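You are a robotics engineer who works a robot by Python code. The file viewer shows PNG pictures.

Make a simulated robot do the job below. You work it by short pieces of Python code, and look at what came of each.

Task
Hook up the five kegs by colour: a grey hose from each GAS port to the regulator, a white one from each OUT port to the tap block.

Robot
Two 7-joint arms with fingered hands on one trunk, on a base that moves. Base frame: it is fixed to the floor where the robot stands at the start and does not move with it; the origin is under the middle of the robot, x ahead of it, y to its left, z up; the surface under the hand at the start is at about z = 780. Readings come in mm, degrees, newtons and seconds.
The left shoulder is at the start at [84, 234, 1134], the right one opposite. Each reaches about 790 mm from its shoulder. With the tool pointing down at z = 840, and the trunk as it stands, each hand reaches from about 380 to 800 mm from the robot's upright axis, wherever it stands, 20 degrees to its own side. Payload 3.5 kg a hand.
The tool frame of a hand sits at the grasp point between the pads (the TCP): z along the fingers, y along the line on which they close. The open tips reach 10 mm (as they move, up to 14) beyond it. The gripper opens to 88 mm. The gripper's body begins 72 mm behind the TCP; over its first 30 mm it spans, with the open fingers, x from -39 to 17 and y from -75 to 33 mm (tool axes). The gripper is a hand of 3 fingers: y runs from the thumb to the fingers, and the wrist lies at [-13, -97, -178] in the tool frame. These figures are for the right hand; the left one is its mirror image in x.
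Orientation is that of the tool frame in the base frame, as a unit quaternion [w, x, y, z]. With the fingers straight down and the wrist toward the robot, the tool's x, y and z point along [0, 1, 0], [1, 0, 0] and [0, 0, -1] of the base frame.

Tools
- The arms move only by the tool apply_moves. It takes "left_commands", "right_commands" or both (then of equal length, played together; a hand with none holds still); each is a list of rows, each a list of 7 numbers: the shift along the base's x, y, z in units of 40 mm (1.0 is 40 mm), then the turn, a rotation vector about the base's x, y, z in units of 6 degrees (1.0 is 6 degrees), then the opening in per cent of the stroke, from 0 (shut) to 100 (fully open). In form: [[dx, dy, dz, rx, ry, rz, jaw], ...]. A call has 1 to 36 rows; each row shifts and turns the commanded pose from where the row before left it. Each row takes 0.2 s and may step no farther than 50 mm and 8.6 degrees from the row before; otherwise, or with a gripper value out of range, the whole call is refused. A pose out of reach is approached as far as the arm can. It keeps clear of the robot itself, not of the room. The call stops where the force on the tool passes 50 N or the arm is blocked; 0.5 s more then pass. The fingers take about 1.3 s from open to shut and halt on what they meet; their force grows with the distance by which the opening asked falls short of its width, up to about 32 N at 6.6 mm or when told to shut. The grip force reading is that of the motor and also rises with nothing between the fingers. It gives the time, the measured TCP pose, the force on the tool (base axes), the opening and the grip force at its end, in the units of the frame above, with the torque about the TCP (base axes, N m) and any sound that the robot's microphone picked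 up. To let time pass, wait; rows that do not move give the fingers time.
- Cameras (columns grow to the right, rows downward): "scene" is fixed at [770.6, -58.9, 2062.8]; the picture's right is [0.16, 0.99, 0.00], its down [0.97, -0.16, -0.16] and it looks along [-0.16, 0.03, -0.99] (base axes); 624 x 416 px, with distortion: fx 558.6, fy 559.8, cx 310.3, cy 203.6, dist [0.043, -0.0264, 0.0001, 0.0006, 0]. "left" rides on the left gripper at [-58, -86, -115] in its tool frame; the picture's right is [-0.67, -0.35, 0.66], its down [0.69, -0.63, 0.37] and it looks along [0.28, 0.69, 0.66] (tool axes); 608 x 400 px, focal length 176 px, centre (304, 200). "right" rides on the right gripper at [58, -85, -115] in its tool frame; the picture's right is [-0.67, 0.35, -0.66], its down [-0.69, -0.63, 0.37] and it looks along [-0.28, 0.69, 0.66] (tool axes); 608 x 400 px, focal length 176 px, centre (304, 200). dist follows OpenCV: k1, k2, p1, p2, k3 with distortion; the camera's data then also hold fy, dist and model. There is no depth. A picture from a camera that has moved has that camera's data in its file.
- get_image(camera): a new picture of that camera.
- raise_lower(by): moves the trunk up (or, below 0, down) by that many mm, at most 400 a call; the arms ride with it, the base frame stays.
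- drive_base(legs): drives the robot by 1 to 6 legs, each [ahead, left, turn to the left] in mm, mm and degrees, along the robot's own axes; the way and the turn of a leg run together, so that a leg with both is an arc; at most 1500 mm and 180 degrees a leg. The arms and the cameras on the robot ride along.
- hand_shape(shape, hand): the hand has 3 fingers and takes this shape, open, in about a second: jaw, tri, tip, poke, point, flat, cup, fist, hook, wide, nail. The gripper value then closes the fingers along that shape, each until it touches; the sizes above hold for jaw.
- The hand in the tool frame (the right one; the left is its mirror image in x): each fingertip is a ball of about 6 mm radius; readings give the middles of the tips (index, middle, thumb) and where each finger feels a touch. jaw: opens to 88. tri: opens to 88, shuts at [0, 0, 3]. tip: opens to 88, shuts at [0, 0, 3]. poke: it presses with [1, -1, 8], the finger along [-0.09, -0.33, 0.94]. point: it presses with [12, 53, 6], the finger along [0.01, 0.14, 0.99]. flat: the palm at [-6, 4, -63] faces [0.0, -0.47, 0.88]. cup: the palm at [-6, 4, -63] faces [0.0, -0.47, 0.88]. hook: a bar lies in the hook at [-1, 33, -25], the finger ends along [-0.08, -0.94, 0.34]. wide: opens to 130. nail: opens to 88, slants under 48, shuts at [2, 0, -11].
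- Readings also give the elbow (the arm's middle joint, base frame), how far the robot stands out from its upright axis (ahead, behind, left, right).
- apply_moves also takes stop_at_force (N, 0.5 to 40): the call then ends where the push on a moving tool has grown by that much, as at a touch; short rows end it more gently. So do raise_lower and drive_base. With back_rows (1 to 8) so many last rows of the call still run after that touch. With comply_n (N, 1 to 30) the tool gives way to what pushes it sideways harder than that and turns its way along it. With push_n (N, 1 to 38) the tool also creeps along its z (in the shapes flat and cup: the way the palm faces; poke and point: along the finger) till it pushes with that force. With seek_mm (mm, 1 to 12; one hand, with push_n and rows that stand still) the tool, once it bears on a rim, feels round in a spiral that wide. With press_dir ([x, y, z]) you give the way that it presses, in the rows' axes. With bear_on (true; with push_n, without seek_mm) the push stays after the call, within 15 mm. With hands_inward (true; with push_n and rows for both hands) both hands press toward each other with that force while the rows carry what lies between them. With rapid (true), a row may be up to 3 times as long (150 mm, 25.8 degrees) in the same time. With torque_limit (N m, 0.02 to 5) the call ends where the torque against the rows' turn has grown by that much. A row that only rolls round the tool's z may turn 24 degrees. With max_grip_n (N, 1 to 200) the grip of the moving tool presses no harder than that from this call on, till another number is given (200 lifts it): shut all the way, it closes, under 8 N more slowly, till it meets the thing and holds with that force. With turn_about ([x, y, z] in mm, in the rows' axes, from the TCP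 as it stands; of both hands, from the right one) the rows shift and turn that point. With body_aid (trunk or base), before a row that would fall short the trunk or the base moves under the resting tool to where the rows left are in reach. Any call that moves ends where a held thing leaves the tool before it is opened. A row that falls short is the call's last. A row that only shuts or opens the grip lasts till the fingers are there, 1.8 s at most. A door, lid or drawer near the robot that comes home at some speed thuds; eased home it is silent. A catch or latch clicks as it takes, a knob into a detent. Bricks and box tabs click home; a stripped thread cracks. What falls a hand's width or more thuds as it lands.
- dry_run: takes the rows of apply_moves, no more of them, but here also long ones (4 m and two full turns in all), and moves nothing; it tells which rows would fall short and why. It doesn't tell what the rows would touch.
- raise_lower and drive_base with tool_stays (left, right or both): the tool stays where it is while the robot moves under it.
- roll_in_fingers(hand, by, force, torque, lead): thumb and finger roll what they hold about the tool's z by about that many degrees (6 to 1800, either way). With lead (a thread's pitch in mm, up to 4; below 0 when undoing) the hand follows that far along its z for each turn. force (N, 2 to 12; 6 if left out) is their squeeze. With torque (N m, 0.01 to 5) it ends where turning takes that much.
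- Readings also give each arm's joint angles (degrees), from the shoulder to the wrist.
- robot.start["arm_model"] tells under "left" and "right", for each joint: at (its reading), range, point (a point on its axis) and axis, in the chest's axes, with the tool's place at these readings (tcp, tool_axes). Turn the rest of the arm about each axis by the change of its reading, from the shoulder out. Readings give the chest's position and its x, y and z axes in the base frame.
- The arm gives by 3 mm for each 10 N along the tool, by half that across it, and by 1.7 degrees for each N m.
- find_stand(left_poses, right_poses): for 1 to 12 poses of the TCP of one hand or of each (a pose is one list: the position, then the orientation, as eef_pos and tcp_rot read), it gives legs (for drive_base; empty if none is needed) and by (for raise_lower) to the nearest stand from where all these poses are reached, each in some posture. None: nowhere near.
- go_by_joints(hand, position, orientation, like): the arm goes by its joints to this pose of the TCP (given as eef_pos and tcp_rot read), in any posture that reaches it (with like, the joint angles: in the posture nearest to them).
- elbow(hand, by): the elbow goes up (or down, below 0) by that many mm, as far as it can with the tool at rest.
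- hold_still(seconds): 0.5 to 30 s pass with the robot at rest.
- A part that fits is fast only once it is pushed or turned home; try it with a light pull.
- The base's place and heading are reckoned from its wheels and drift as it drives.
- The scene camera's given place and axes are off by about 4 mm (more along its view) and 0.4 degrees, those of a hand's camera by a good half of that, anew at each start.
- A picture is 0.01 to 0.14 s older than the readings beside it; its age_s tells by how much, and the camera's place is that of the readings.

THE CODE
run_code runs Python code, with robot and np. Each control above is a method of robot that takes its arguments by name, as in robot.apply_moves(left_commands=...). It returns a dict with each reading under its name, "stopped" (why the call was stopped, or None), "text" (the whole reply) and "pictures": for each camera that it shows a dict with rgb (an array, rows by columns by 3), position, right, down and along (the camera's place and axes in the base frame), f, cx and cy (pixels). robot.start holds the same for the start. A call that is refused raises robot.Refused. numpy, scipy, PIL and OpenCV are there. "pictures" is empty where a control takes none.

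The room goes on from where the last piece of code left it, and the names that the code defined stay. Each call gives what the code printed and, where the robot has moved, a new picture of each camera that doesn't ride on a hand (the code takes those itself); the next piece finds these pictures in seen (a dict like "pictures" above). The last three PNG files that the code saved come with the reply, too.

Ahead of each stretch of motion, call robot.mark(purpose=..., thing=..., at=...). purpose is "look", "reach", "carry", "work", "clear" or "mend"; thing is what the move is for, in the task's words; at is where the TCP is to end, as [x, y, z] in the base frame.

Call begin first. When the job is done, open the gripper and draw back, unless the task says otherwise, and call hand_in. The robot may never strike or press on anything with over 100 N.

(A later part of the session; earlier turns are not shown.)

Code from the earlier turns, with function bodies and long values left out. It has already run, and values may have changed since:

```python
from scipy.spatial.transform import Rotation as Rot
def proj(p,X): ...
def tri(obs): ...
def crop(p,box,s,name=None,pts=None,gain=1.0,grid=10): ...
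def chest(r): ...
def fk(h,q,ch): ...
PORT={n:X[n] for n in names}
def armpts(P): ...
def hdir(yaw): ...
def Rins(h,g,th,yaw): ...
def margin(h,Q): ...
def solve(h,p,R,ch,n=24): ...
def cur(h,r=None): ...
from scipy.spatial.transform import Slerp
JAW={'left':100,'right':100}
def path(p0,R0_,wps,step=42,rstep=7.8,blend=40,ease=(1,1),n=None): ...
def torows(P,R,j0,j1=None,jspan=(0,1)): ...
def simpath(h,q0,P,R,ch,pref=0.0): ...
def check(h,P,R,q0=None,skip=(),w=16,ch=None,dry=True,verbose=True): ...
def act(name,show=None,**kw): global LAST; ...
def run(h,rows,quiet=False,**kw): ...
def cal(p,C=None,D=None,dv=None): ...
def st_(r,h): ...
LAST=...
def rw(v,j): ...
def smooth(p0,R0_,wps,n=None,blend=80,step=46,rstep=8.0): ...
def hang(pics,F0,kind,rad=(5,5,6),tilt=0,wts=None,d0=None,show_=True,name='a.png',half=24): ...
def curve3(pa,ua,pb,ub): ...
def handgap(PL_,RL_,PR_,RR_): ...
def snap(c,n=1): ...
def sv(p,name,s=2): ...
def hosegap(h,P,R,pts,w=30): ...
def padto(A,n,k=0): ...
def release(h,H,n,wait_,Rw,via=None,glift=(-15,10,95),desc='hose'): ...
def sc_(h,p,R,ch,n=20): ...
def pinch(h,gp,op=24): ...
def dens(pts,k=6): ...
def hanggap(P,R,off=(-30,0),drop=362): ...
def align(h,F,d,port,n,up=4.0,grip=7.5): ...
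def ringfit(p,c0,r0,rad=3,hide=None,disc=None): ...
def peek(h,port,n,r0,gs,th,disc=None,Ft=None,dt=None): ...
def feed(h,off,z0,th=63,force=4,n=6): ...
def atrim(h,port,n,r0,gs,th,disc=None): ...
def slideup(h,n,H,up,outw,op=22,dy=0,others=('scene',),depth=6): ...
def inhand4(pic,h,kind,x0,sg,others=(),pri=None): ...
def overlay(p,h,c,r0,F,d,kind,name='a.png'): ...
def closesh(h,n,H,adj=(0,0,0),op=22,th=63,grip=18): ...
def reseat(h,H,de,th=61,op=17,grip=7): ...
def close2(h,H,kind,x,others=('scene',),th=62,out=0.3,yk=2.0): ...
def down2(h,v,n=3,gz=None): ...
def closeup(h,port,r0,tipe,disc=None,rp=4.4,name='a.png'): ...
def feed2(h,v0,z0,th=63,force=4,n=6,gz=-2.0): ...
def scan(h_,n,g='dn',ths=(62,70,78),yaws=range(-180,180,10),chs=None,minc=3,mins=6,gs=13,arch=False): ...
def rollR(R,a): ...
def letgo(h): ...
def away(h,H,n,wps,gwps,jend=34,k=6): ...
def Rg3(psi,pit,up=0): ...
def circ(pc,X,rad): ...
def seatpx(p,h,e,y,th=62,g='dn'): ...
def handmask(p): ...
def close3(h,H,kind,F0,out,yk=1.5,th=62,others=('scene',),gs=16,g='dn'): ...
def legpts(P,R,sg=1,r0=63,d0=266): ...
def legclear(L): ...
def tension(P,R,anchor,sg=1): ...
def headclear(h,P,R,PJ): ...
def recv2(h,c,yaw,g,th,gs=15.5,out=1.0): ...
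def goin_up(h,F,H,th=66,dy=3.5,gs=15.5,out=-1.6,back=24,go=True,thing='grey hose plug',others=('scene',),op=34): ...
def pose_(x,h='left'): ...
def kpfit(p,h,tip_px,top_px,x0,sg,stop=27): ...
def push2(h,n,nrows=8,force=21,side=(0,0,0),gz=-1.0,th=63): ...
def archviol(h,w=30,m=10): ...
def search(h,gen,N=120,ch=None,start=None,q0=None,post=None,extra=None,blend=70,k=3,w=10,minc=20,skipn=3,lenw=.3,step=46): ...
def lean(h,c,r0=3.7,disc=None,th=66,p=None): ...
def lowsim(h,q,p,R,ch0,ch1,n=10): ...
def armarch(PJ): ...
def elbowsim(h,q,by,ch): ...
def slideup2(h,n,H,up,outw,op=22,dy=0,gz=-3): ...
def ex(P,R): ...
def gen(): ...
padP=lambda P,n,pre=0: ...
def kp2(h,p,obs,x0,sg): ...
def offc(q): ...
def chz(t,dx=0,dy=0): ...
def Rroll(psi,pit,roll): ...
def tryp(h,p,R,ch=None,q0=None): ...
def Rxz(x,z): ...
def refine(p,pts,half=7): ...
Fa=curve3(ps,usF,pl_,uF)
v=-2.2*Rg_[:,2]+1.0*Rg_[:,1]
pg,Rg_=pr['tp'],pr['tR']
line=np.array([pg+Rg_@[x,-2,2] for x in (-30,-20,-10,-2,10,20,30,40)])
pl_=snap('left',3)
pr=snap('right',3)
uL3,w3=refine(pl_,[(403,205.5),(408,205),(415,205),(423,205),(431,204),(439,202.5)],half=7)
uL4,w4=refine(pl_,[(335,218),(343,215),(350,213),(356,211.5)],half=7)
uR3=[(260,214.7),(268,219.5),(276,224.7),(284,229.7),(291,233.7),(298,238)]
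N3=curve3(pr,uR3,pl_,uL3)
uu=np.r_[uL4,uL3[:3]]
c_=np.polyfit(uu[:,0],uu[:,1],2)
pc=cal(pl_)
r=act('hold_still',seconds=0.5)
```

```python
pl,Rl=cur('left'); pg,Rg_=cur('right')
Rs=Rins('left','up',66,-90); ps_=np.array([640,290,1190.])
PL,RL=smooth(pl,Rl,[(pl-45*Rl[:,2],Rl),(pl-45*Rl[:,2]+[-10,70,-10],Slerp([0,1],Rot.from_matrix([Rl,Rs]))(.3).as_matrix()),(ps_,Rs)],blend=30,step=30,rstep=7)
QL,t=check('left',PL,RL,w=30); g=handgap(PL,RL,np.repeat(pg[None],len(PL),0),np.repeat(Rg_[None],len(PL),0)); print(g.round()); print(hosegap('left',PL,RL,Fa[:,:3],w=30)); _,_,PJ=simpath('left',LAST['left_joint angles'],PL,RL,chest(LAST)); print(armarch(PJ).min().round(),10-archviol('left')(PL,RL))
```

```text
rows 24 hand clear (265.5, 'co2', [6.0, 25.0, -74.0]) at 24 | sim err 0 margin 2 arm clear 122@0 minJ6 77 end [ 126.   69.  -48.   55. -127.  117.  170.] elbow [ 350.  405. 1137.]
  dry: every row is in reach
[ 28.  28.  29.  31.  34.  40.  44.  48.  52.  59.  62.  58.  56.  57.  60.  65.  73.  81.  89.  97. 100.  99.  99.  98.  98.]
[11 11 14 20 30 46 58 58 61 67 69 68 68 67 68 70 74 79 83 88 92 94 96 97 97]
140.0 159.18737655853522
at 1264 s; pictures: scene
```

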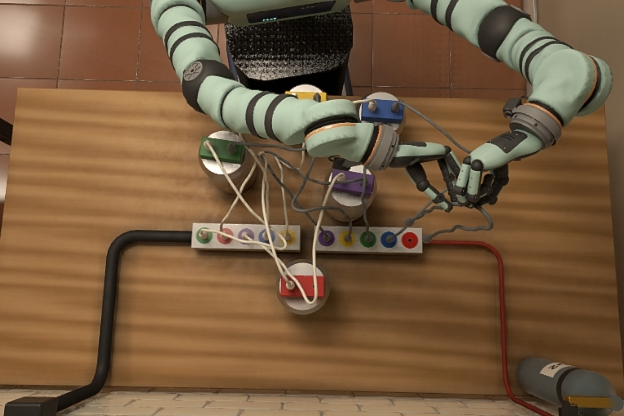

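```python
def allsol(h,p,R,ch,n=80):
    s=solve(h,np.array(p,float),R,ch,n)
    if s is None: print('   none'); return
    Q,sc,PJ=s; aa=armarch(PJ); mg=margin(h,Q)
    for br in (1,-1):
        ok=np.where(Q[:,5]*br>0)[0]
        if len(ok)==0: continue
        i=ok[np.argmax(np.minimum(sc[ok],aa[ok]))]; print('   J6%+d'%br,Q[i].round().astype(int).tolist(),'margin %.0f score %.0f arch %.0f'%(mg[i],sc[i],aa[i]),'elbow',PJ[i,3].round())
chL=chest(LAST)
for Hh in (-80,-90,-100,-110):
  for th in (66,):
    for F_ in ([750,-20,1019],[747.3,-45.4,975]):
        gp_,Rp_=recv2('left',np.array(F_,float),Hh,'up',th,gs=15.5 if F_[2]>1000 else 26,out=-1.6); print(Hh,th,F_,'hand-arch',round(10-archviol('left',22)(gp_[None],Rp_[None]))); allsol('left',gp_,Rp_,chL)
am=robot.start['arm_model']['left']; print([j['range'] for j in am['joints']] if 'joints' in am else am.keys())
```

```text
-80 66 [750, -20, 1019] hand-arch 17
   J6+1 [140, 30, -107, 44, -83, 64, -137] margin 30 score 30 arch 56 elbow [ 403.  203. 1151.]
   J6-1 [138, 30, -101, 44, 126, -67, 80] margin 32 score 30 arch 51 elbow [ 407.  206. 1145.]
-80 66 [747.3, -45.4, 975] hand-arch 5
   J6+1 [135, 28, -101, 46, -94, 64, -130] margin 35 score 25 arch 26 elbow [ 413.  197. 1130.]
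   J6-1 [140, 27, -114, 46, 133, -57, 80] margin 30 score 30 arch 32 elbow [ 404.  187. 1147.]
-90 66 [750, -20, 1019] hand-arch 20
   J6+1 [130, 30, -82, 39, -100, 72, -153] margin 19 score 19 arch 23 elbow [ 420.  213. 1117.]
   J6-1 [136, 30, -100, 39, 135, -65, 63] margin 29 score 29 arch 43 elbow [ 411.  207. 1137.]
-90 66 [747.3, -45.4, 975] hand-arch 7
   J6+1 [136, 28, -107, 42, -75, 58, -146] margin 26 score 26 arch 31 elbow [ 412.  196. 1133.]
   J6-1 [137, 28, -109, 42, 138, -57, 64] margin 26 score 26 arch 31 elbow [ 411.  195. 1135.]
-100 66 [750, -20, 1019] hand-arch 24
   J6+1 [119, 8, 21, 29, 160, 100, 166] margin 4 score -8 arch -22 elbow [ 425.  146. 1060.]
   J6-1 [133, 28, -95, 29, 143, -70, 46] margin 21 score 21 arch 25 elbow [ 417.  196. 1121.]
-100 66 [747.3, -45.4, 975] hand-arch 10
   J6+1 [134, 26, -106, 35, -64, 61, -166] margin 6 score 6 arch 24 elbow [ 416.  189. 1120.]
   J6-1 [132, 27, -99, 35, 142, -63, 48] margin 22 score 17 arch 17 elbow [ 419.  193. 1114.]
-110 66 [750, -20, 1019] hand-arch 23
   none
-110 66 [747.3, -45.4, 975] hand-arch 12
   J6+1 [128, 17, -84, 11, -79, 77, 167] margin 5 score 3 arch -7 elbow [ 419.  147. 1085.]
   J6-1 [125, 8, 38, 11, 28, -88, 30] margin 9 score 3 arch -7 elbow [ 419.  147. 1085.]
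dict_keys(['at', 'range', 'point', 'axis', 'slides', 'tcp', 'tool_axes'])
at 1264 s; pictures: none, as the robot has not moved
```

```python
print(am['range'])
for Hh in (-140,-150,-165):
    for F_ in ([675,192,877],[679.6,180.2,831]):
        gp_,Rp_=recv2('left',np.array(F_,float),Hh,'up',66,gs=15.5 if F_[2]>860 else 26,out=-1.6); print(Hh,F_,'hand-arch',round(10-archviol('left',22)(gp_[None],Rp_[None]))); allsol('left',gp_,Rp_,chL)
for p_ in ((640,290,1190),(600,340,1200),(660,230,1150)):
    print(p_); allsol('left',p_,Rins('left','up',66,-90),chL)
```

```text
[[-66.0, 170.0], [-23.0, 147.0], [-147.0, 147.0], [2.0, 144.0], [-164.0, 164.0], [-164.0, 164.0], [-172.0, 172.0]]
-140 [675, 192, 877] hand-arch 26
   J6+1 [130, 55, -132, 55, -19, 75, 110] margin 15 score 15 arch 8 elbow [ 397.  348. 1113.]
   J6-1 [132, 53, -138, 55, -151, -75, -31] margin 9 score 9 arch 9 elbow [ 398.  340. 1119.]
-140 [679.6, 180.2, 831] hand-arch 10
   J6+1 [128, 51, -137, 55, -11, 71, 106] margin 10 score 10 arch -20 elbow [ 408.  334. 1101.]
   J6-1 [130, 49, -143, 55, -144, -72, -38] margin 4 score 4 arch -19 elbow [ 409.  324. 1107.]
-150 [675, 192, 877] hand-arch 24
   J6+1 [128, 47, -139, 43, -15, 92, 93] margin 8 score 8 arch 1 elbow [ 415.  316. 1097.]
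   J6-1 [129, 46, -143, 42, -137, -92, -34] margin 4 score 4 arch 2 elbow [ 415.  312. 1100.]
-150 [679.6, 180.2, 831] hand-arch 20
   J6+1 [125, 44, -143, 42, -9, 88, 91] margin 4 score 4 arch -17 elbow [ 423.  305. 1081.]
   J6-1 [124, 45, -139, 42, -141, -88, -36] margin 8 score 8 arch -18 elbow [ 423.  309. 1079.]
-165 [675, 192, 877] hand-arch 19
   none
-165 [679.6, 180.2, 831] hand-arch 16
   none
(640, 290, 1190)
   J6+1 [141, 20, 80, 55, 64, 148, 98] margin 16 score 16 arch 79 elbow [ 393.  205. 1170.]
   J6-1 [126, 69, -48, 55, 131, -117, 69] margin 33 score 30 arch 179 elbow [ 350.  405. 1137.]
(600, 340, 1200)
   J6+1 [119, 71, -28, 58, -147, 135, 156] margin 16 score 16 arch 188 elbow [ 343.  425. 1119.]
   J6-1 [120, 72, -30, 58, 134, -134, 76] margin 30 score 30 arch 190 elbow [ 340.  426. 1120.]
(660, 230, 1150)
   J6-1 [119, 65, -44, 65, 124, -110, 74] margin 40 score 30 arch 148 elbow [ 371.  396. 1110.]
at 1264 s; pictures: none, as the robot has not moved
```

```python
pl,Rl=cur('left'); pe=np.array([615,320,1320.])
PL,RL=smooth(pl,Rl,[(pl-42*Rl[:,2],Rl),(pe,Rl)],blend=30,step=30,rstep=7)
QL,t=check('left',PL,RL,w=30); g=handgap(PL,RL,np.repeat(pg[None],len(PL),0),np.repeat(Rg_[None],len(PL),0)); print(g.round())
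robot.mark(purpose='clear',thing='last grey hose, now in the right hand',at=[float(v) for v in pe])
if 'every row' in t:
    r=run('left',[rw([0,0,0],8),rw([0,0,0],16),rw([0,0,0],24)]+torows(PL,RL,26),quiet=True); st_(r,'left'); st_(r,'right'); print(r['right_fingertips'])
    pr=snap('right',1); sv(pr,'c.png',2); pl_=snap('left',1); sv(pl_,'b.png',2)
```

```text
rows 14 hand clear (299.9, 'plugbG', [-60.0, -89.0, -119.0]) at 0 | sim err 0 margin 39 arm clear 122@0 minJ6 77 end [124.  76. -33.  53. -89.  90.  85.] elbow [ 322.  437. 1133.]
  dry: every row is in reach
[ 28.  28.  29.  31.  34.  39.  42.  48.  61.  77.  92. 102. 108. 111. 112.]
t 1268.9 None pos [612.0, 319.4, 1320.1] F [-0.4, -0.5, 0.4] w 22.7 gf 0.1 touch None 
t 1268.9 None pos [666.8, 164.1, 1274.6] F [-0.1, 0.5, -0.7] w 0.2 gf 9.9 touch None 
[[2.0, 3.5, 4.2], [-7.9, 5.5, 4.9], [-0.6, -9.6, 3.7]]
at 1270 s; pictures: scene, c.png, b.png
```

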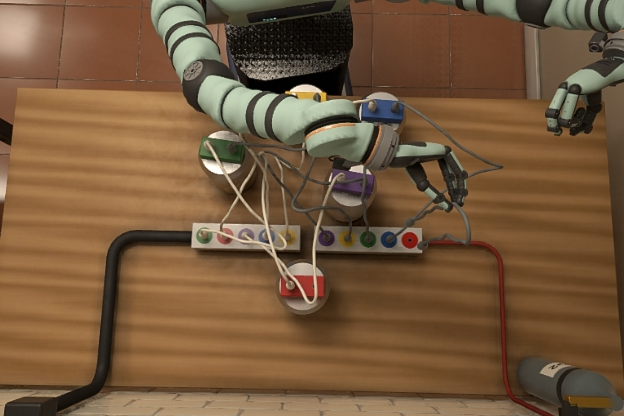

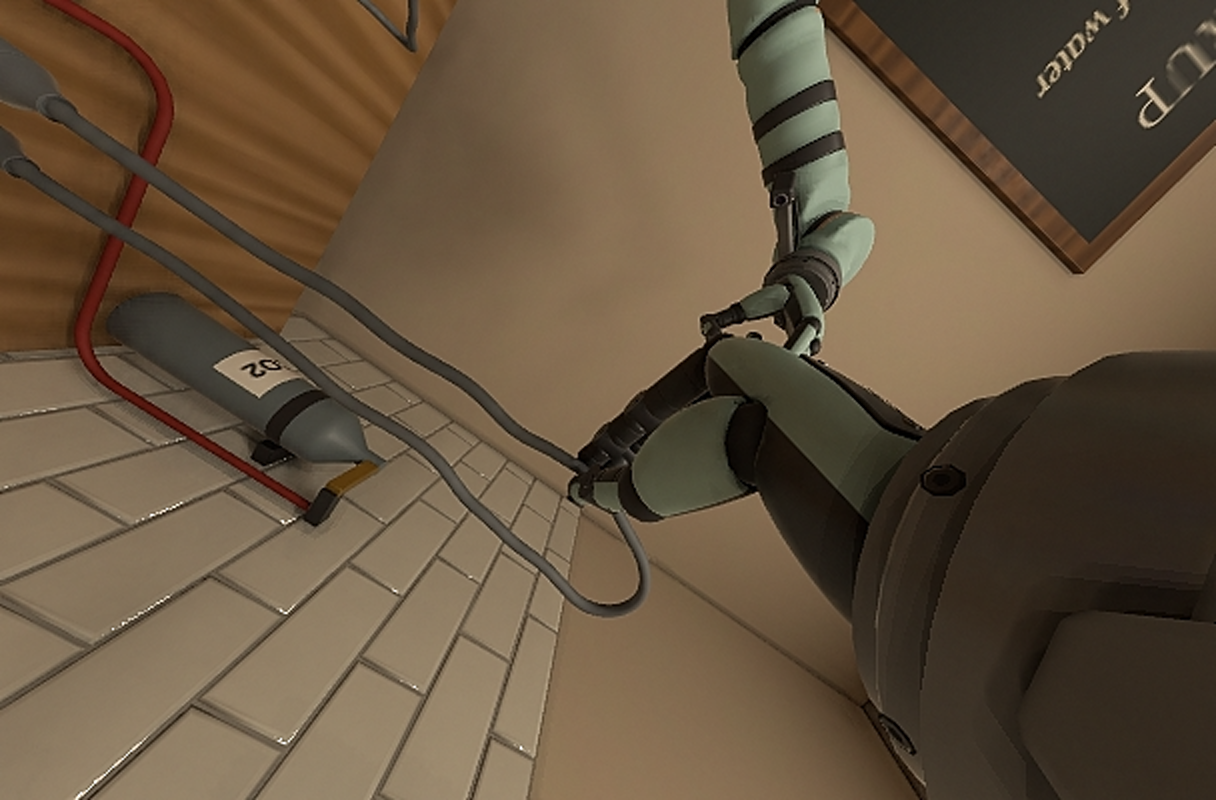

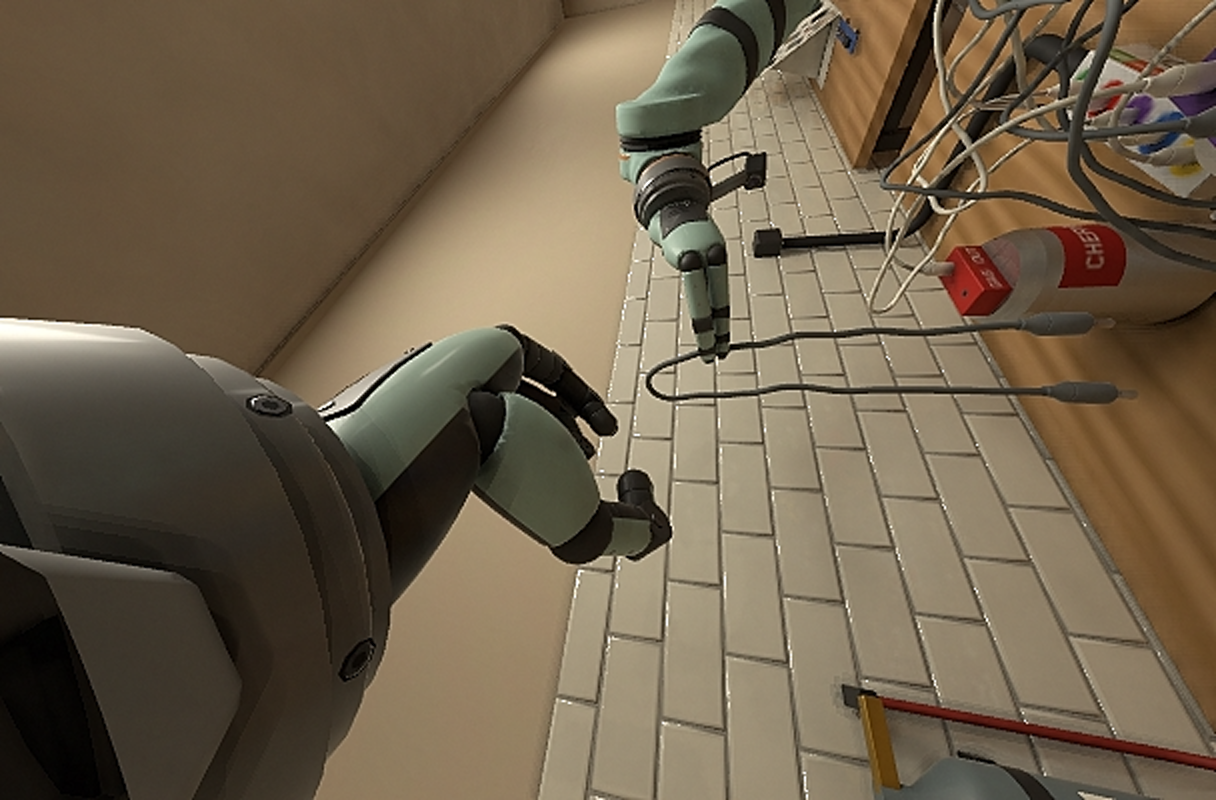

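```python
pg,Rg_=cur('right'); qR=np.array(LAST['right_joint angles']); chL=chest(LAST)
for psi,pit,ro,pos in ((5,68,0,(725,70,1375)),(5,60,0,(725,70,1375)),(0,72,0,(725,70,1375)),(5,68,0,(720,30,1365)),(0,62,0,(720,30,1365)),(-8,72,0,(722,34,1365))):
    Rn=Rroll(psi,pit,ro); P,R=smooth(pg,Rg_,[(np.array([690,135,1340.]),Slerp([0,1],Rot.from_matrix([Rg_,Rn]))(.4).as_matrix()),(np.array(pos,float),Rn)],step=14,rstep=5.5,blend=40)
    print(psi,pit,pos); Q,t=check('right',P,R,w=5)
```

```text
5 68 (725, 70, 1375)
rows 26 hand clear (204.1, 'plugpO', [60.0, -89.0, -119.0]) at 0 | sim err 0 margin 23 arm clear 45@25 minJ6 26 end [147.  18. -60.  30.  37. -55.  71.] elbow [ 363. -130. 1186.]
  dry: every row is in reach
5 60 (725, 70, 1375)
rows 27 hand clear (204.1, 'plugpO', [60.0, -89.0, -119.0]) at 0 | sim err 10 margin 2 arm clear 23@23 minJ6 30 end [155.  10. -84.   7.  74. -49.  55.] elbow [ 330.  -84. 1195.]
  dry: right hand would fall short: row 23, 25 (row 23: the arm is stretched; short by 4.0 mm and 2.0 degrees; the last pose is in reach with the trunk moved by 50.0 mm; with body_aid the robot looks for a place from which the rows are in reach)
0 72 (725, 70, 1375)
rows 27 hand clear (203.4, 'plugpO', [60.0, -89.0, -119.0]) at 5 | sim err 0 margin 26 arm clear 39@26 minJ6 25 end [144.  14. -50.  29.  20. -59.  75.] elbow [ 367. -115. 1172.]
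  dry: every row is in reach
5 68 (720, 30, 1365)
rows 26 hand clear (204.1, 'plugpO', [60.0, -89.0, -119.0]) at 0 | sim err 0 margin 25 arm clear 60@0 minJ6 26 end [140.  29. -56.  50.  37. -65.  75.] elbow [ 390. -192. 1173.]
  dry: every row is in reach
0 62 (720, 30, 1365)
rows 27 hand clear (204.1, 'plugpO', [60.0, -89.0, -119.0]) at 0 | sim err 0 margin 22 arm clear 59@26 minJ6 29 end [148.  25. -67.  39.  50. -67.  74.] elbow [ 366. -162. 1198.]
  dry: every row is in reach
-8 72 (722, 34, 1365)
rows 27 hand clear (202.0, 'plugpO', [60.0, -89.0, -119.0]) at 6 | sim err 0 margin 27 arm clear 48@26 minJ6 26 end [139.  17. -46.  40.  16. -73.  78.] elbow [ 385. -137. 1158.]
  dry: every row is in reach
at 1275 s; pictures: scene
```

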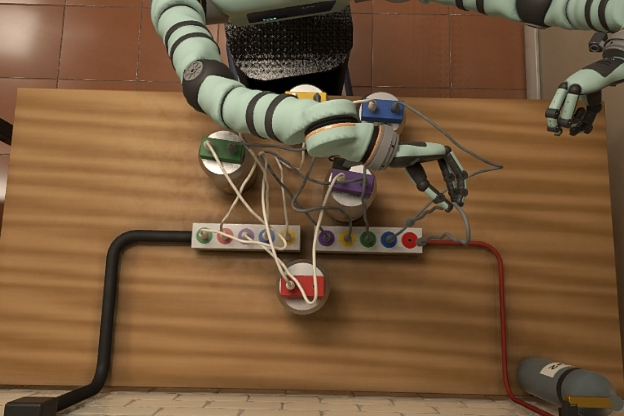

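```python
Rn=Rroll(0,72,0); pe=np.array([725,62,1375.]); P,R=smooth(pg,Rg_,[(np.array([690,135,1335.]),Slerp([0,1],Rot.from_matrix([Rg_,Rn]))(.4).as_matrix()),(pe,Rn)],step=14,rstep=5.5,blend=40); Q,t=check('right',P,R,w=5)
robot.mark(purpose='carry',thing='last grey hose to the red keg',at=[float(v) for v in pe])
if 'every row' in t:
    r=run('right',torows(P,R,0),quiet=True); st_(r,'right'); print(r['right_fingertips'],r['right_joint angles'])
    pr=snap('right',1); sv(pr,'c.png',2); pl_=snap('left',1); sv(pl_,'b.png',2)
```

```text
rows 27 hand clear (202.2, 'plugpO', [60.0, -89.0, -119.0]) at 6 | sim err 0 margin 27 arm clear 44@26 minJ6 25 end [142.  16. -48.  33.  19. -61.  74.] elbow [ 375. -126. 1168.]
  dry: every row is in reach
t 1280.9 None pos [725.5, 62.0, 1373.1] F [0.0, -1.1, -0.9] w 0.2 gf 9.6 touch None 
[[1.9, 3.5, 4.0], [-7.9, 5.5, 4.9], [-1.9, -10.0, 3.2]] [143.3, 16.6, -50.6, 34.2, 21.4, -61.8, 75.8]
at 1282 s; pictures: scene, c.png, b.png
```

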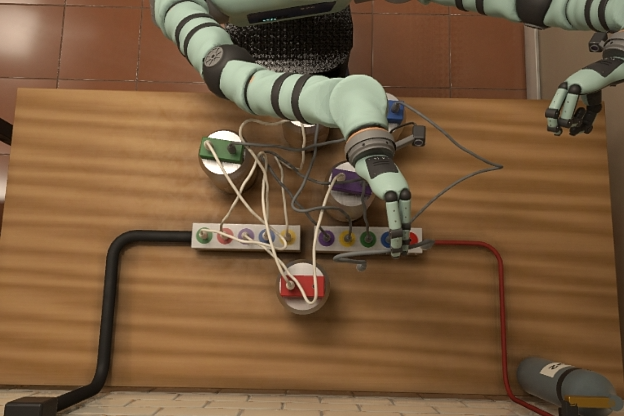

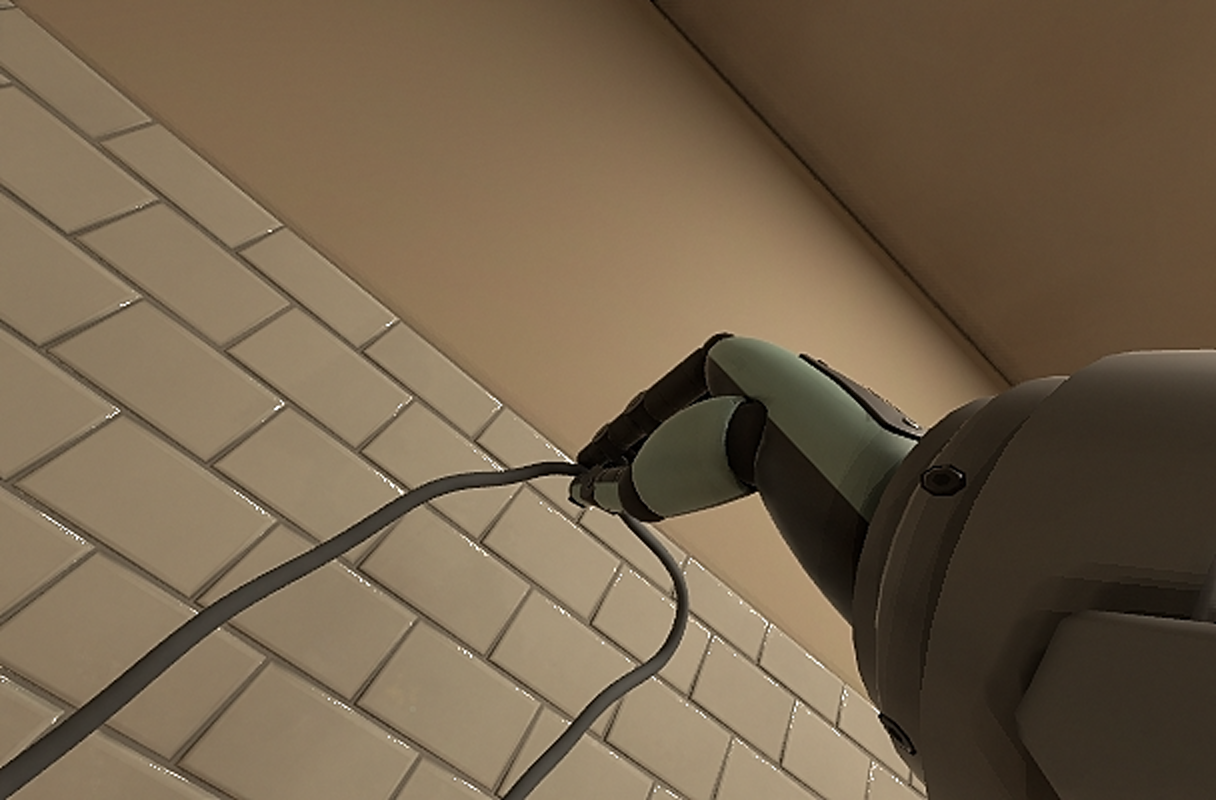

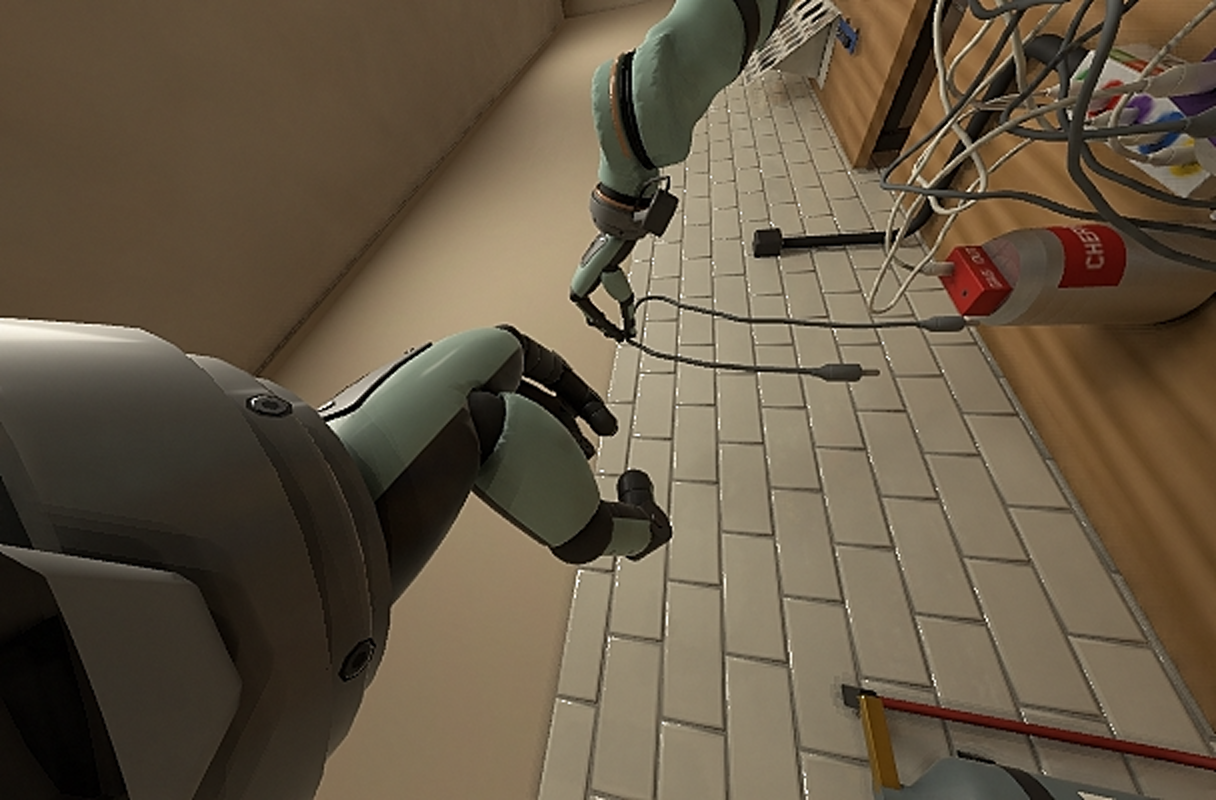

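```python
pl_=snap('left',2); ps=snap('scene',2); pg,Rg_=cur('right')
crop(ps,(290,220,450,320),7,'c.png',gain=1.5,grid=10); crop(pl_,(400,90,520,200),9,'b.png',gain=1.8,grid=10)
XL,e=tri([(cal(pl_),(482,162)),(cal(ps),(361,266))]); print(XL.round(1),e)
FL,dL=hang([pl_,ps],XL,'G',rad=(10,10,8),tilt=4); print('long',(FL-pg).round(1))
XS,e=tri([(cal(pl_),(431,186)),(cal(ps),(424,244))]); print(XS.round(1),e,(XS-pg).round(1))
```

```text
[ 728.2   46.3 1023.7] [array([ 0.2, -0.8]), array([0.6, 0.6])]
front [ 733.2   42.6 1025.8] d [0.01, -0.0, -1.0] scores [0.47, 0.27]
long [   7.7  -19.4 -347.3]
[ 713.6  140.8 1146.9] [array([ 0. , -0.1]), array([0.1, 0.1])] [ -11.9   78.8 -226.2]
at 1284 s; pictures: c.png, b.png, a.png
```

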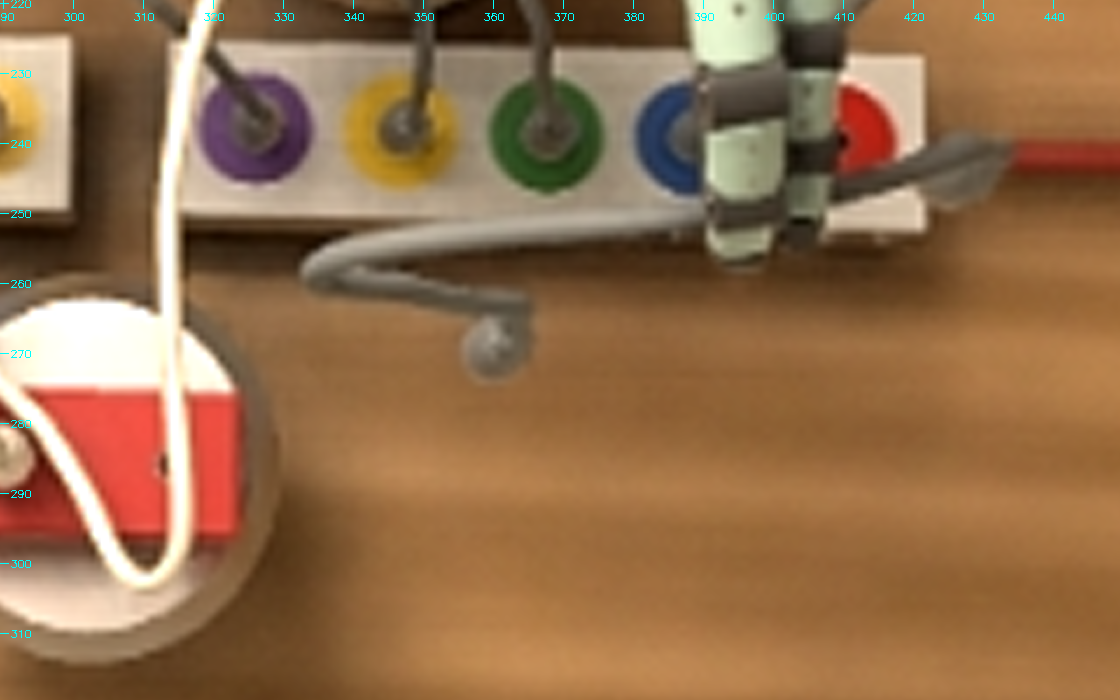

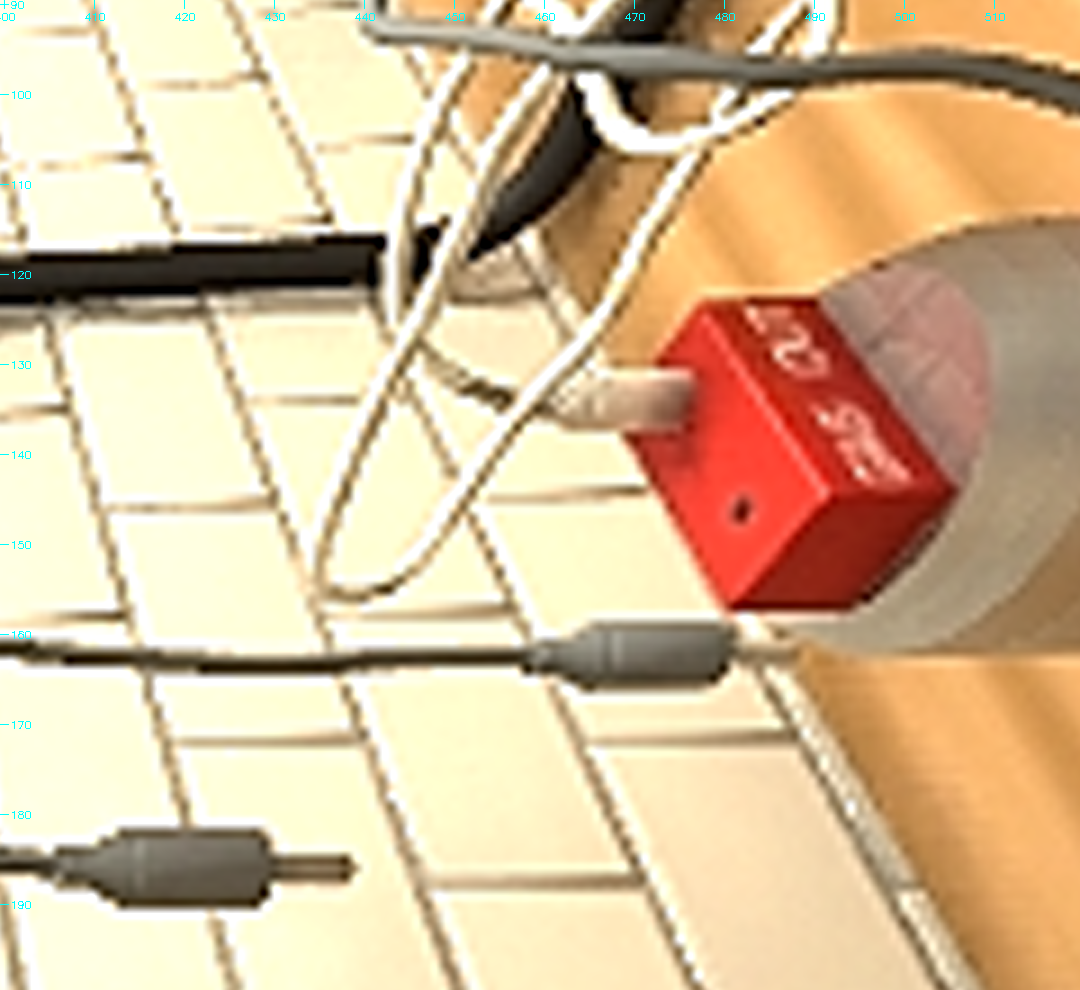

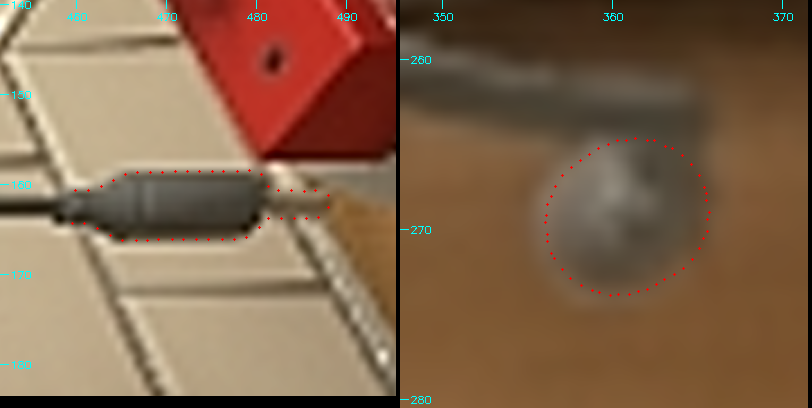

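```python
SL=[XS-[0,0,14],XS+[0,0,40],XS+[2,-6,130],XS+[7,-32,198],pg]; qL=np.array(LAST['left_joint angles'],float)
for Hh in (-80,-88):
    Rs=Rins('left','up',66,Hh)
    for sb in ((620,300,1170),(640,260,1130)):
        s=solve('left',np.array(sb,float),Rs,chL,60); Q,sc,PJ=s; ok=np.where((Q[:,5]<0)&(Q[:,4]>0))[0]; i=ok[np.argmin(np.abs(PJ[ok,3,2]-1135))]; q1=Q[i]
        T=np.linspace(0,1,25); f=[fk('left',qL*(1-t)+q1*t,chL) for t in T]; Pj=np.array([x[0] for x in f]); Rj=np.array([x[1] for x in f])
        g=handgap(Pj,Rj,np.repeat(pg[None],25,0),np.repeat(Rg_[None],25,0))
        print(Hh,sb,q1.round(),'gap right %.0f short %d arch %.0f'%(g.min(),hosegap('left',Pj,Rj,SL).min(),10-archviol('left')(Pj,Rj)),Pj[::4].round().astype(int).tolist())
        gp_,Rp_=recv2('left',FL,Hh,'up',66,gs=15.5,out=-1.6); gp_=gp_-3.5*Rp_[:,1]; pre=gp_-30*hdir(Hh)-36*Rp_[:,1]+[0,0,6]
        P,R=smooth(np.array(sb,float),Rs,[(np.array([668,150,1075.]),Rs),(pre,Rs)],step=30,blend=50); P4,R4=path(pre,Rs,[(gp_-22*hdir(Hh)-8*Rp_[:,1],Rs),(gp_,Rs)],step=12,blend=10)
        gi,_=recv2('left',PORT['rG']+[0,0,1],Hh,'up',66,gs=26,out=-1.6); P5,R5=path(gp_,Rs,[(gi+[0,0,12],Rs),(gi,Rs)],step=20)
        PP=np.r_[P,P4[1:],P5[1:]]; RR=np.r_[R,R4[1:],R5[1:]]; QQ,e,PJ2=simpath('left',q1,PP,RR,chL)
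        print('   err %.0f margin %.0f armarch %s hand-arch %.0f'%(e.max(),margin('left',QQ).min(),armarch(PJ2).min().round(),10-archviol('left')(PP,RR)),QQ[-1].round(),PJ2[-1,3].round(),'short',hosegap('left',np.r_[P,P4[1:]],np.r_[R,R4[1:]],SL).tolist(),'right',handgap(P4,R4,np.repeat(pg[None],len(P4),0),np.repeat(Rg_[None],len(P4),0)).min().round())
```

```text
-80 (620, 300, 1170) [ 125.   79.  -54.   72.  129. -110.   81.] gap right 133 short 164 arch 134 [[609, 319, 1327], [595, 287, 1427], [592, 318, 1501], [635, 373, 1498], [692, 386, 1408], [693, 345, 1277], [620, 300, 1170]]
   err 0 margin 35 armarch -19.0 hand-arch 0 [122.  26. -65.  46.  94. -81.  90.] [ 432.  203. 1078.] short [164, 163, 160, 154, 145, 131, 113, 93, 73, 53, 35, 17, 2, -6, 0, 8, 14, 17, 18, 18, 17, 18, 23, 30, 31] right 58.0
-80 (640, 260, 1130) [128.  79. -68.  79. 126. -95.  80.] gap right 100 short 119 arch 112 [[609, 319, 1327], [597, 272, 1412], [597, 279, 1477], [641, 313, 1479], [701, 325, 1395], [711, 297, 1256], [640, 260, 1130]]
   err 0 margin 38 armarch -2.0 hand-arch 0 [126.  28. -76.  46. 102. -76.  89.] [ 427.  204. 1095.] short [119, 118, 115, 110, 100, 87, 71, 53, 36, 17, 2, -6, 0, 8, 14, 17, 18, 18, 17, 18, 23, 30, 31] right 58.0
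-88 (620, 300, 1170) [ 122.   77.  -49.   67.  133. -112.   72.] gap right 146 short 161 arch 134 [[609, 319, 1327], [597, 291, 1430], [598, 331, 1502], [645, 391, 1493], [702, 400, 1397], [698, 349, 1268], [620, 300, 1170]]
   err 0 margin 31 armarch -24.0 hand-arch 2 [121.  26. -60.  43.  97. -80.  78.] [ 433.  204. 1071.] short [161, 160, 158, 152, 143, 129, 112, 92, 70, 49, 32, 15, -1, -13, -5, 5, 9, 11, 11, 11, 11, 11, 17, 18, 19] right 61.0
-88 (640, 260, 1130) [132.  79. -76.  75. 134. -90.  67.] gap right 111 short 117 arch 111 [[609, 319, 1327], [597, 272, 1412], [600, 280, 1476], [648, 317, 1476], [709, 331, 1390], [716, 301, 1250], [640, 260, 1130]]
   err 0 margin 31 armarch 6.0 hand-arch 2 [128.  28. -82.  43. 112. -70.  75.] [ 425.  207. 1101.] short [117, 116, 113, 107, 98, 85, 68, 50, 33, 14, -2, -13, -4, 5, 9, 11, 11, 11, 11, 11, 17, 18, 19] right 61.0
at 1284 s; pictures: none, as the robot has not moved
```

```python
H=-85; Hd=H+180; Rs=Rins('left','up',66,H); sb=np.array([635,265,1125.])
s=solve('left',sb,Rs,chL,120); Q,sc,PJ=s; ok=np.where((Q[:,5]<0)&(Q[:,4]>0))[0]
gp_,Rp_=recv2('left',FL,H,'up',66,gs=15.5,out=-1.6); gp_=gp_-3.5*Rp_[:,1]; pre=gp_-30*hdir(H)-36*Rp_[:,1]+[0,0,3]
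for ez in (1150,1170,1185):
    i=ok[np.argmin(np.abs(PJ[ok,3,2]-ez))]; q1=Q[i]
    T=np.linspace(0,1,25); f=[fk('left',qL*(1-t)+q1*t,chL) for t in T]; Pj=np.array([x[0] for x in f]); Rj=np.array([x[1] for x in f]); g=handgap(Pj,Rj,np.repeat(pg[None],25,0),np.repeat(Rg_[None],25,0))
    print(ez,q1.round(),PJ[i,3].round(),'gap right %.0f short %d arch %.0f'%(g.min(),hosegap('left',Pj,Rj,SL).min(),10-archviol('left')(Pj,Rj)))
    P,R=smooth(sb,Rs,[(np.array([642,185,1060.]),Rs),(np.array([660,110,1044.]),Rs),(pre,Rs)],step=28,blend=40); P4,R4=path(pre,Rs,[(gp_-22*hdir(H)-8*Rp_[:,1],Rs),(gp_,Rs)],step=12,blend=10)
    gi,_=recv2('left',PORT['rG']+[0,0,1],H,'up',66,gs=26,out=-1.6); P5,R5=path(gp_,Rs,[(gi+[0,0,12],Rs),(gi,Rs)],step=20)
    PP=np.r_[P,P4[1:],P5[1:]]; RR=np.r_[R,R4[1:],R5[1:]]; QQ,e,PJ2=simpath('left',q1,PP,RR,chL)
    print('   err %.0f margin %.0f armarch %s hand-arch %.0f'%(e.max(),margin('left',QQ).min(),armarch(PJ2).min().round(),10-archviol('left')(P,R)),QQ[-1].round(),PJ2[-1,3].round(),'short',hosegap('left',np.r_[P,P4[1:]],np.r_[R,R4[1:]],SL).tolist())
_,_,PJr,_=fk('right',np.array(LAST['right_joint angles'],float),chL); Yr,rr_=armpts(PJr[None]); Yl,rl_=armpts(PJ2)
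print('arm-arm',(np.linalg.norm(Yl[:,:,None]-Yr[0][None,None],axis=3)-rl_[None,:,None]-rr_[None,None]).min((1,2)).round())
```

```text
1150 [-38. 141.  89.  65. 137. -86.  62.] [ 290.  420. 1149.] gap right 117 short 124 arch 103
   err 475 margin 2 armarch 98.0 hand-arch 49 [-63. 145. 111.  75.  88. -72. 108.] [ 325.  420. 1090.] short [124, 124, 121, 117, 111, 101, 89, 78, 64, 46, 30, 15, 8, 8, 12, 15, 15, 16, 14, 14, 14, 20, 22, 23]
1170 [147.  82. -99.  79. 137. -80.  64.] [ 288.  442. 1168.] gap right 108 short 123 arch 103
   err 0 margin 23 armarch 27.0 hand-arch 49 [134.  28. -99.  44. 124. -62.  76.] [ 415.  200. 1126.] short [124, 124, 121, 117, 111, 101, 89, 78, 64, 46, 30, 15, 8, 8, 12, 15, 15, 16, 14, 14, 14, 20, 22, 23]
1185 [ 157.   80. -114.   78.  142.  -74.   59.] [ 277.  434. 1187.] gap right 101 short 122 arch 103
   err 0 margin 13 armarch 32.0 hand-arch 49 [ 138.   27. -111.   44.  134.  -57.   73.] [ 408.  192. 1140.] short [124, 124, 121, 117, 111, 101, 89, 78, 64, 46, 30, 15, 8, 8, 12, 15, 15, 16, 14, 14, 14, 20, 22, 23]
arm-arm [216. 214. 210. 204. 195. 185. 174. 161. 147. 132. 120. 111. 105. 102. 100.  99.  99. 101. 105. 109. 106. 103. 102. 100.  99.  97.  93.  90.  91.  95.]
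at 1284 s; pictures: none, as the robot has not moved
```

```python
i=ok[np.argmin(np.abs(PJ[ok,3,2]-1170))]; q1=Q[i]; print(q1.round())
qq=Rot.from_matrix(Rs).as_quat(); quat=[float(qq[3]),float(qq[0]),float(qq[1]),float(qq[2])]
robot.mark(purpose='reach',thing='grey hose plug for the red keg',at=[float(v) for v in gp_])
r=act('go_by_joints',hand='left',position=[float(v) for v in sb],orientation=quat,like=[float(v) for v in q1]); st_(r,'left'); print(r['left_joint angles'],r['left_elbow'])
r=act('hand_shape',shape='jaw',hand='left'); JAW['left']=100; st_(r,'right'); print(r['right_fingertips'])
pl_=snap('left',1); sv(pl_,'b.png',2)
```

```text
[147.  82. -99.  79. 137. -80.  64.]
t 1287.7 None pos [634.1, 264.2, 1124.5] F [-0.4, 0.8, -0.7] w 22.7 gf 0.0 touch None 
[144.1, 82.2, -93.4, 79.2, 135.3, -83.0, 66.3] [284.3, 440.4, 1161.1]
t 1288.8 None pos [725.7, 62.0, 1372.5] F [0.4, 0.0, 0.0] w 0.2 gf 10.3 touch None 
[[1.9, 3.5, 4.0], [-7.9, 5.5, 4.9], [-1.9, -10.0, 3.2]]
at 1289 s; pictures: scene, b.png
```

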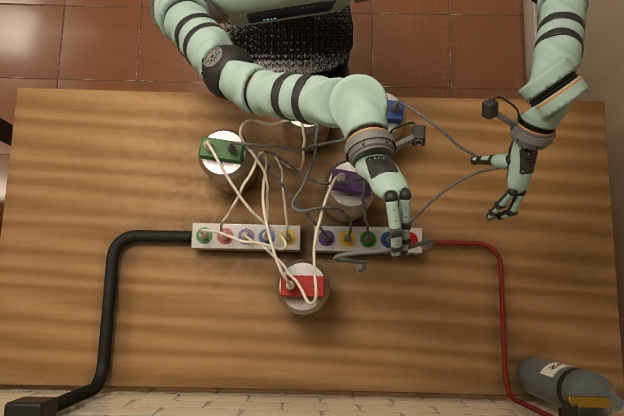

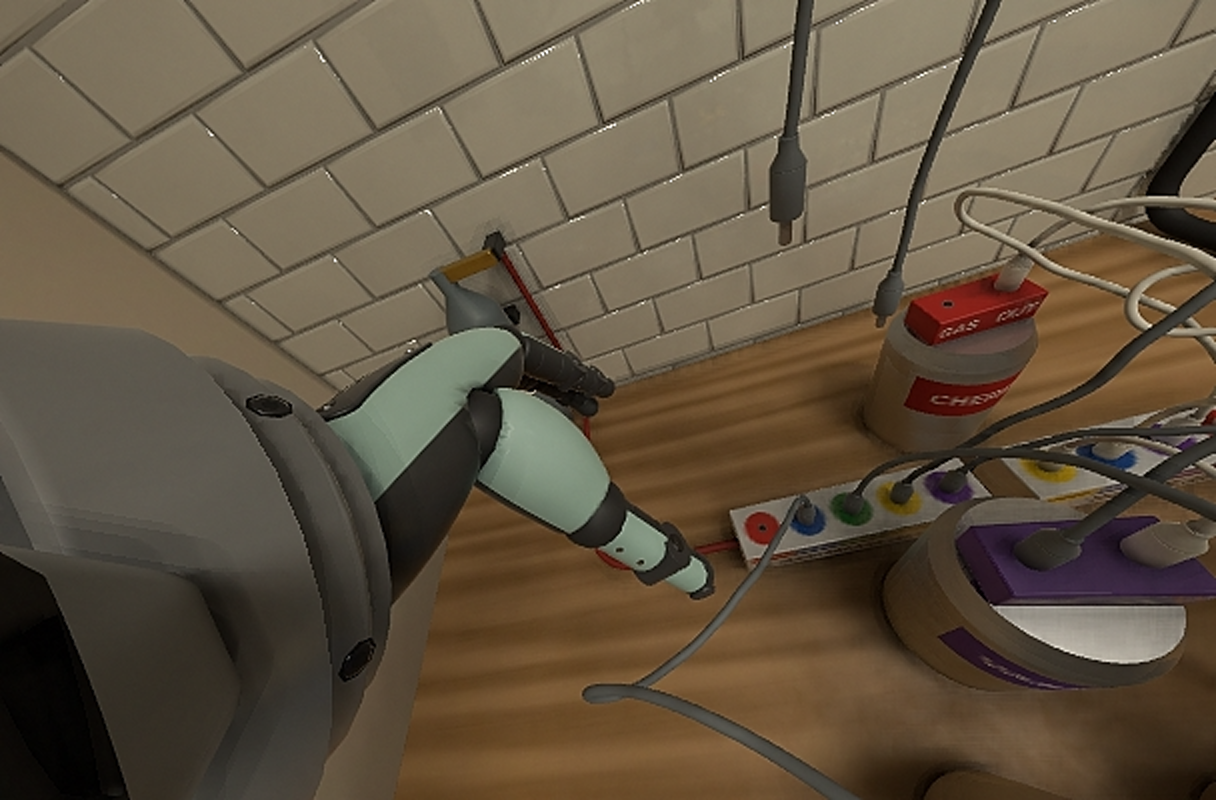

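```python
o_=[]
for k in range(2):
    pl_=snap('left',1); ps=snap('scene',1); FL,dL=hang([pl_,ps],FL,'G',rad=(8,8,6),tilt=3); XS,dS=hang([pl_,ps],XS,'G',rad=(8,8,6),tilt=3,name='c.png')
SL=[XS-[0,0,14],XS+[0,0,40],XS+[2,-6,130],XS+[7,-32,198],pg]
gp_,Rp_=recv2('left',FL,H,'up',66,gs=15.5,out=-1.6); gp_=gp_-3.5*Rp_[:,1]; pre=gp_-32*hdir(H)-36*Rp_[:,1]+[0,0,3]
pl,Rl=cur('left')
PL,RL=smooth(pl,Rl,[(np.array([638,185,1058.]),Rs),(np.array([655,110,1042.]),Rs),(pre,Rs)],step=28,blend=40); Q,t=check('left',PL,RL,w=30)
P4,R4=path(pre,Rs,[(gp_-22*hdir(H)-8*Rp_[:,1],Rs),(gp_,Rs)],step=12,blend=10); P5,R5=path(gp_,Rs,[(gi+[0,0,12],Rs),(gi,Rs)],step=20)
PP=np.r_[PL,P4[1:],P5[1:]]; RR=np.r_[RL,R4[1:],R5[1:]]; QQ,e,PJ2=simpath('left',LAST['left_joint angles'],PP,RR,chest(LAST))
print('err %.0f margin %.0f armarch %s hand-arch %.0f'%(e.max(),margin('left',QQ).min(),armarch(PJ2).round(),10-archviol('left')(PL,RL)),'short',hosegap('left',PL,RL,SL).tolist(),'long',hosegap('left',PL,RL,[FL,FL+[0,0,200]]).tolist())
```

```text
front [ 730.4   43.3 1026.3] d [-0.01, 0.01, -1.0] scores [0.45, 0.29]
front [ 713.1  141.4 1152. ] d [-0.04, 0.02, -1.0] scores [0.49, 0.26]
front [ 730.4   43.3 1026.2] d [-0.01, 0.01, -1.0] scores [0.46, 0.29]
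front [ 713.8  141.  1151.6] d [-0.02, 0.02, -1.0] scores [0.49, 0.25]
rows 17 hand clear (68.2, 'plugpG', [-2.0, -26.0, -16.0]) at 11 | sim err 0 margin 26 arm clear 118@16 minJ6 65 end [139.  57. -97.  77. 119. -66.  84.] elbow [ 374.  338. 1165.]
  dry: every row is in reach
err 0 margin 26 armarch [200. 198. 194. 187. 177. 162. 145. 128. 113. 104.  97.  91.  89.  88.  88.  87.  87.  85.  81.  76.  72.  69.  67.  67.  63.  55.  46.  40.  36.  27.  25.] hand-arch 46 short [124, 123, 121, 117, 111, 102, 91, 81, 68, 52, 37, 23, 15, 13, 14, 16, 17, 17] long [220, 219, 217, 213, 205, 194, 180, 164, 144, 122, 99, 77, 58, 43, 33, 27, 24, 23]
at 1289 s; pictures: scene, a.png, c.png
```

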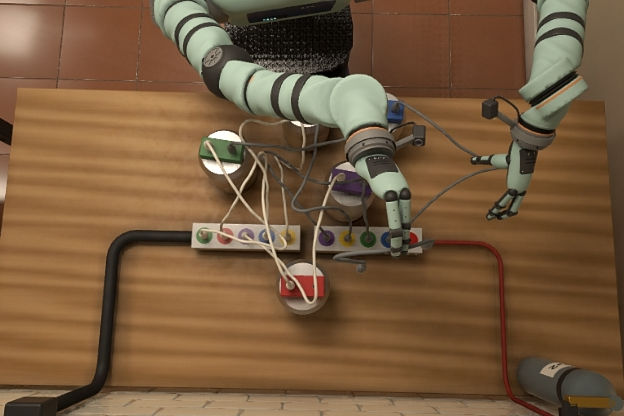

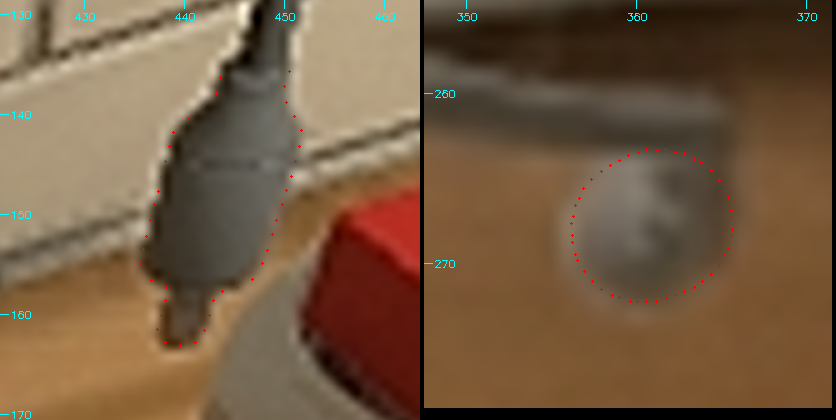

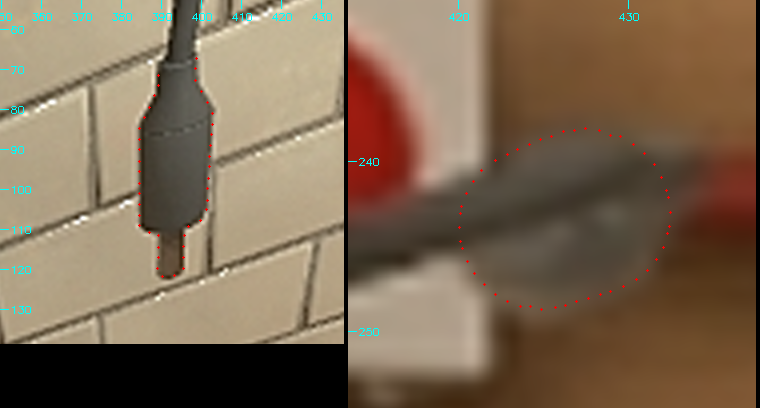

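```python
h='left'
r=run(h,torows(PL,RL,100,34,jspan=(0,.4)),quiet=True); st_(r,h); print(r['left_joint angles'],r['left_elbow'])
pl_=snap('left',2); ps=snap('scene',1); F,d=hang([pl_,ps],FL,'G',rad=(5,5,5),tilt=3); sv(pl_,'b.png',2)
c,s=ringfit(pl_,PORT['rG'],3.7,rad=3); print('rG',c.round(1),s)
P,R=goin_up(h,F,H,go=False); print(hosegap('left',P,R,SL))
```

```text
t 1292.8 None pos [688.1, 72.4, 1047.5] F [-0.2, 0.6, 0.0] w 29.8 gf 0.1 touch None 
[138.6, 57.0, -96.6, 77.8, 119.1, -65.6, 83.9] [367.1, 339.0, 1168.6]
front [ 729.7   41.8 1025.9] d [-0.03, 0.01, -1.0] scores [0.45, 0.28]
rG [746.9 -45.8 973.9] 0.5968351374491662
rows 6 hand clear (89.1, 'plugpG', [-2.0, -26.0, -16.0]) at 0 | sim err 0 margin 32 arm clear 102@5 minJ6 66 end [135.  46. -95.  61. 122. -66.  78.] elbow [ 398.  288. 1152.]
  dry: every row is in reach
gap to plug axis [19 16  9  7  4  2  3] hose [25 22 18 16 15 14 15]
[17 15 13 11 18 25 27]
at 1293 s; pictures: scene, a.png, b.png
```

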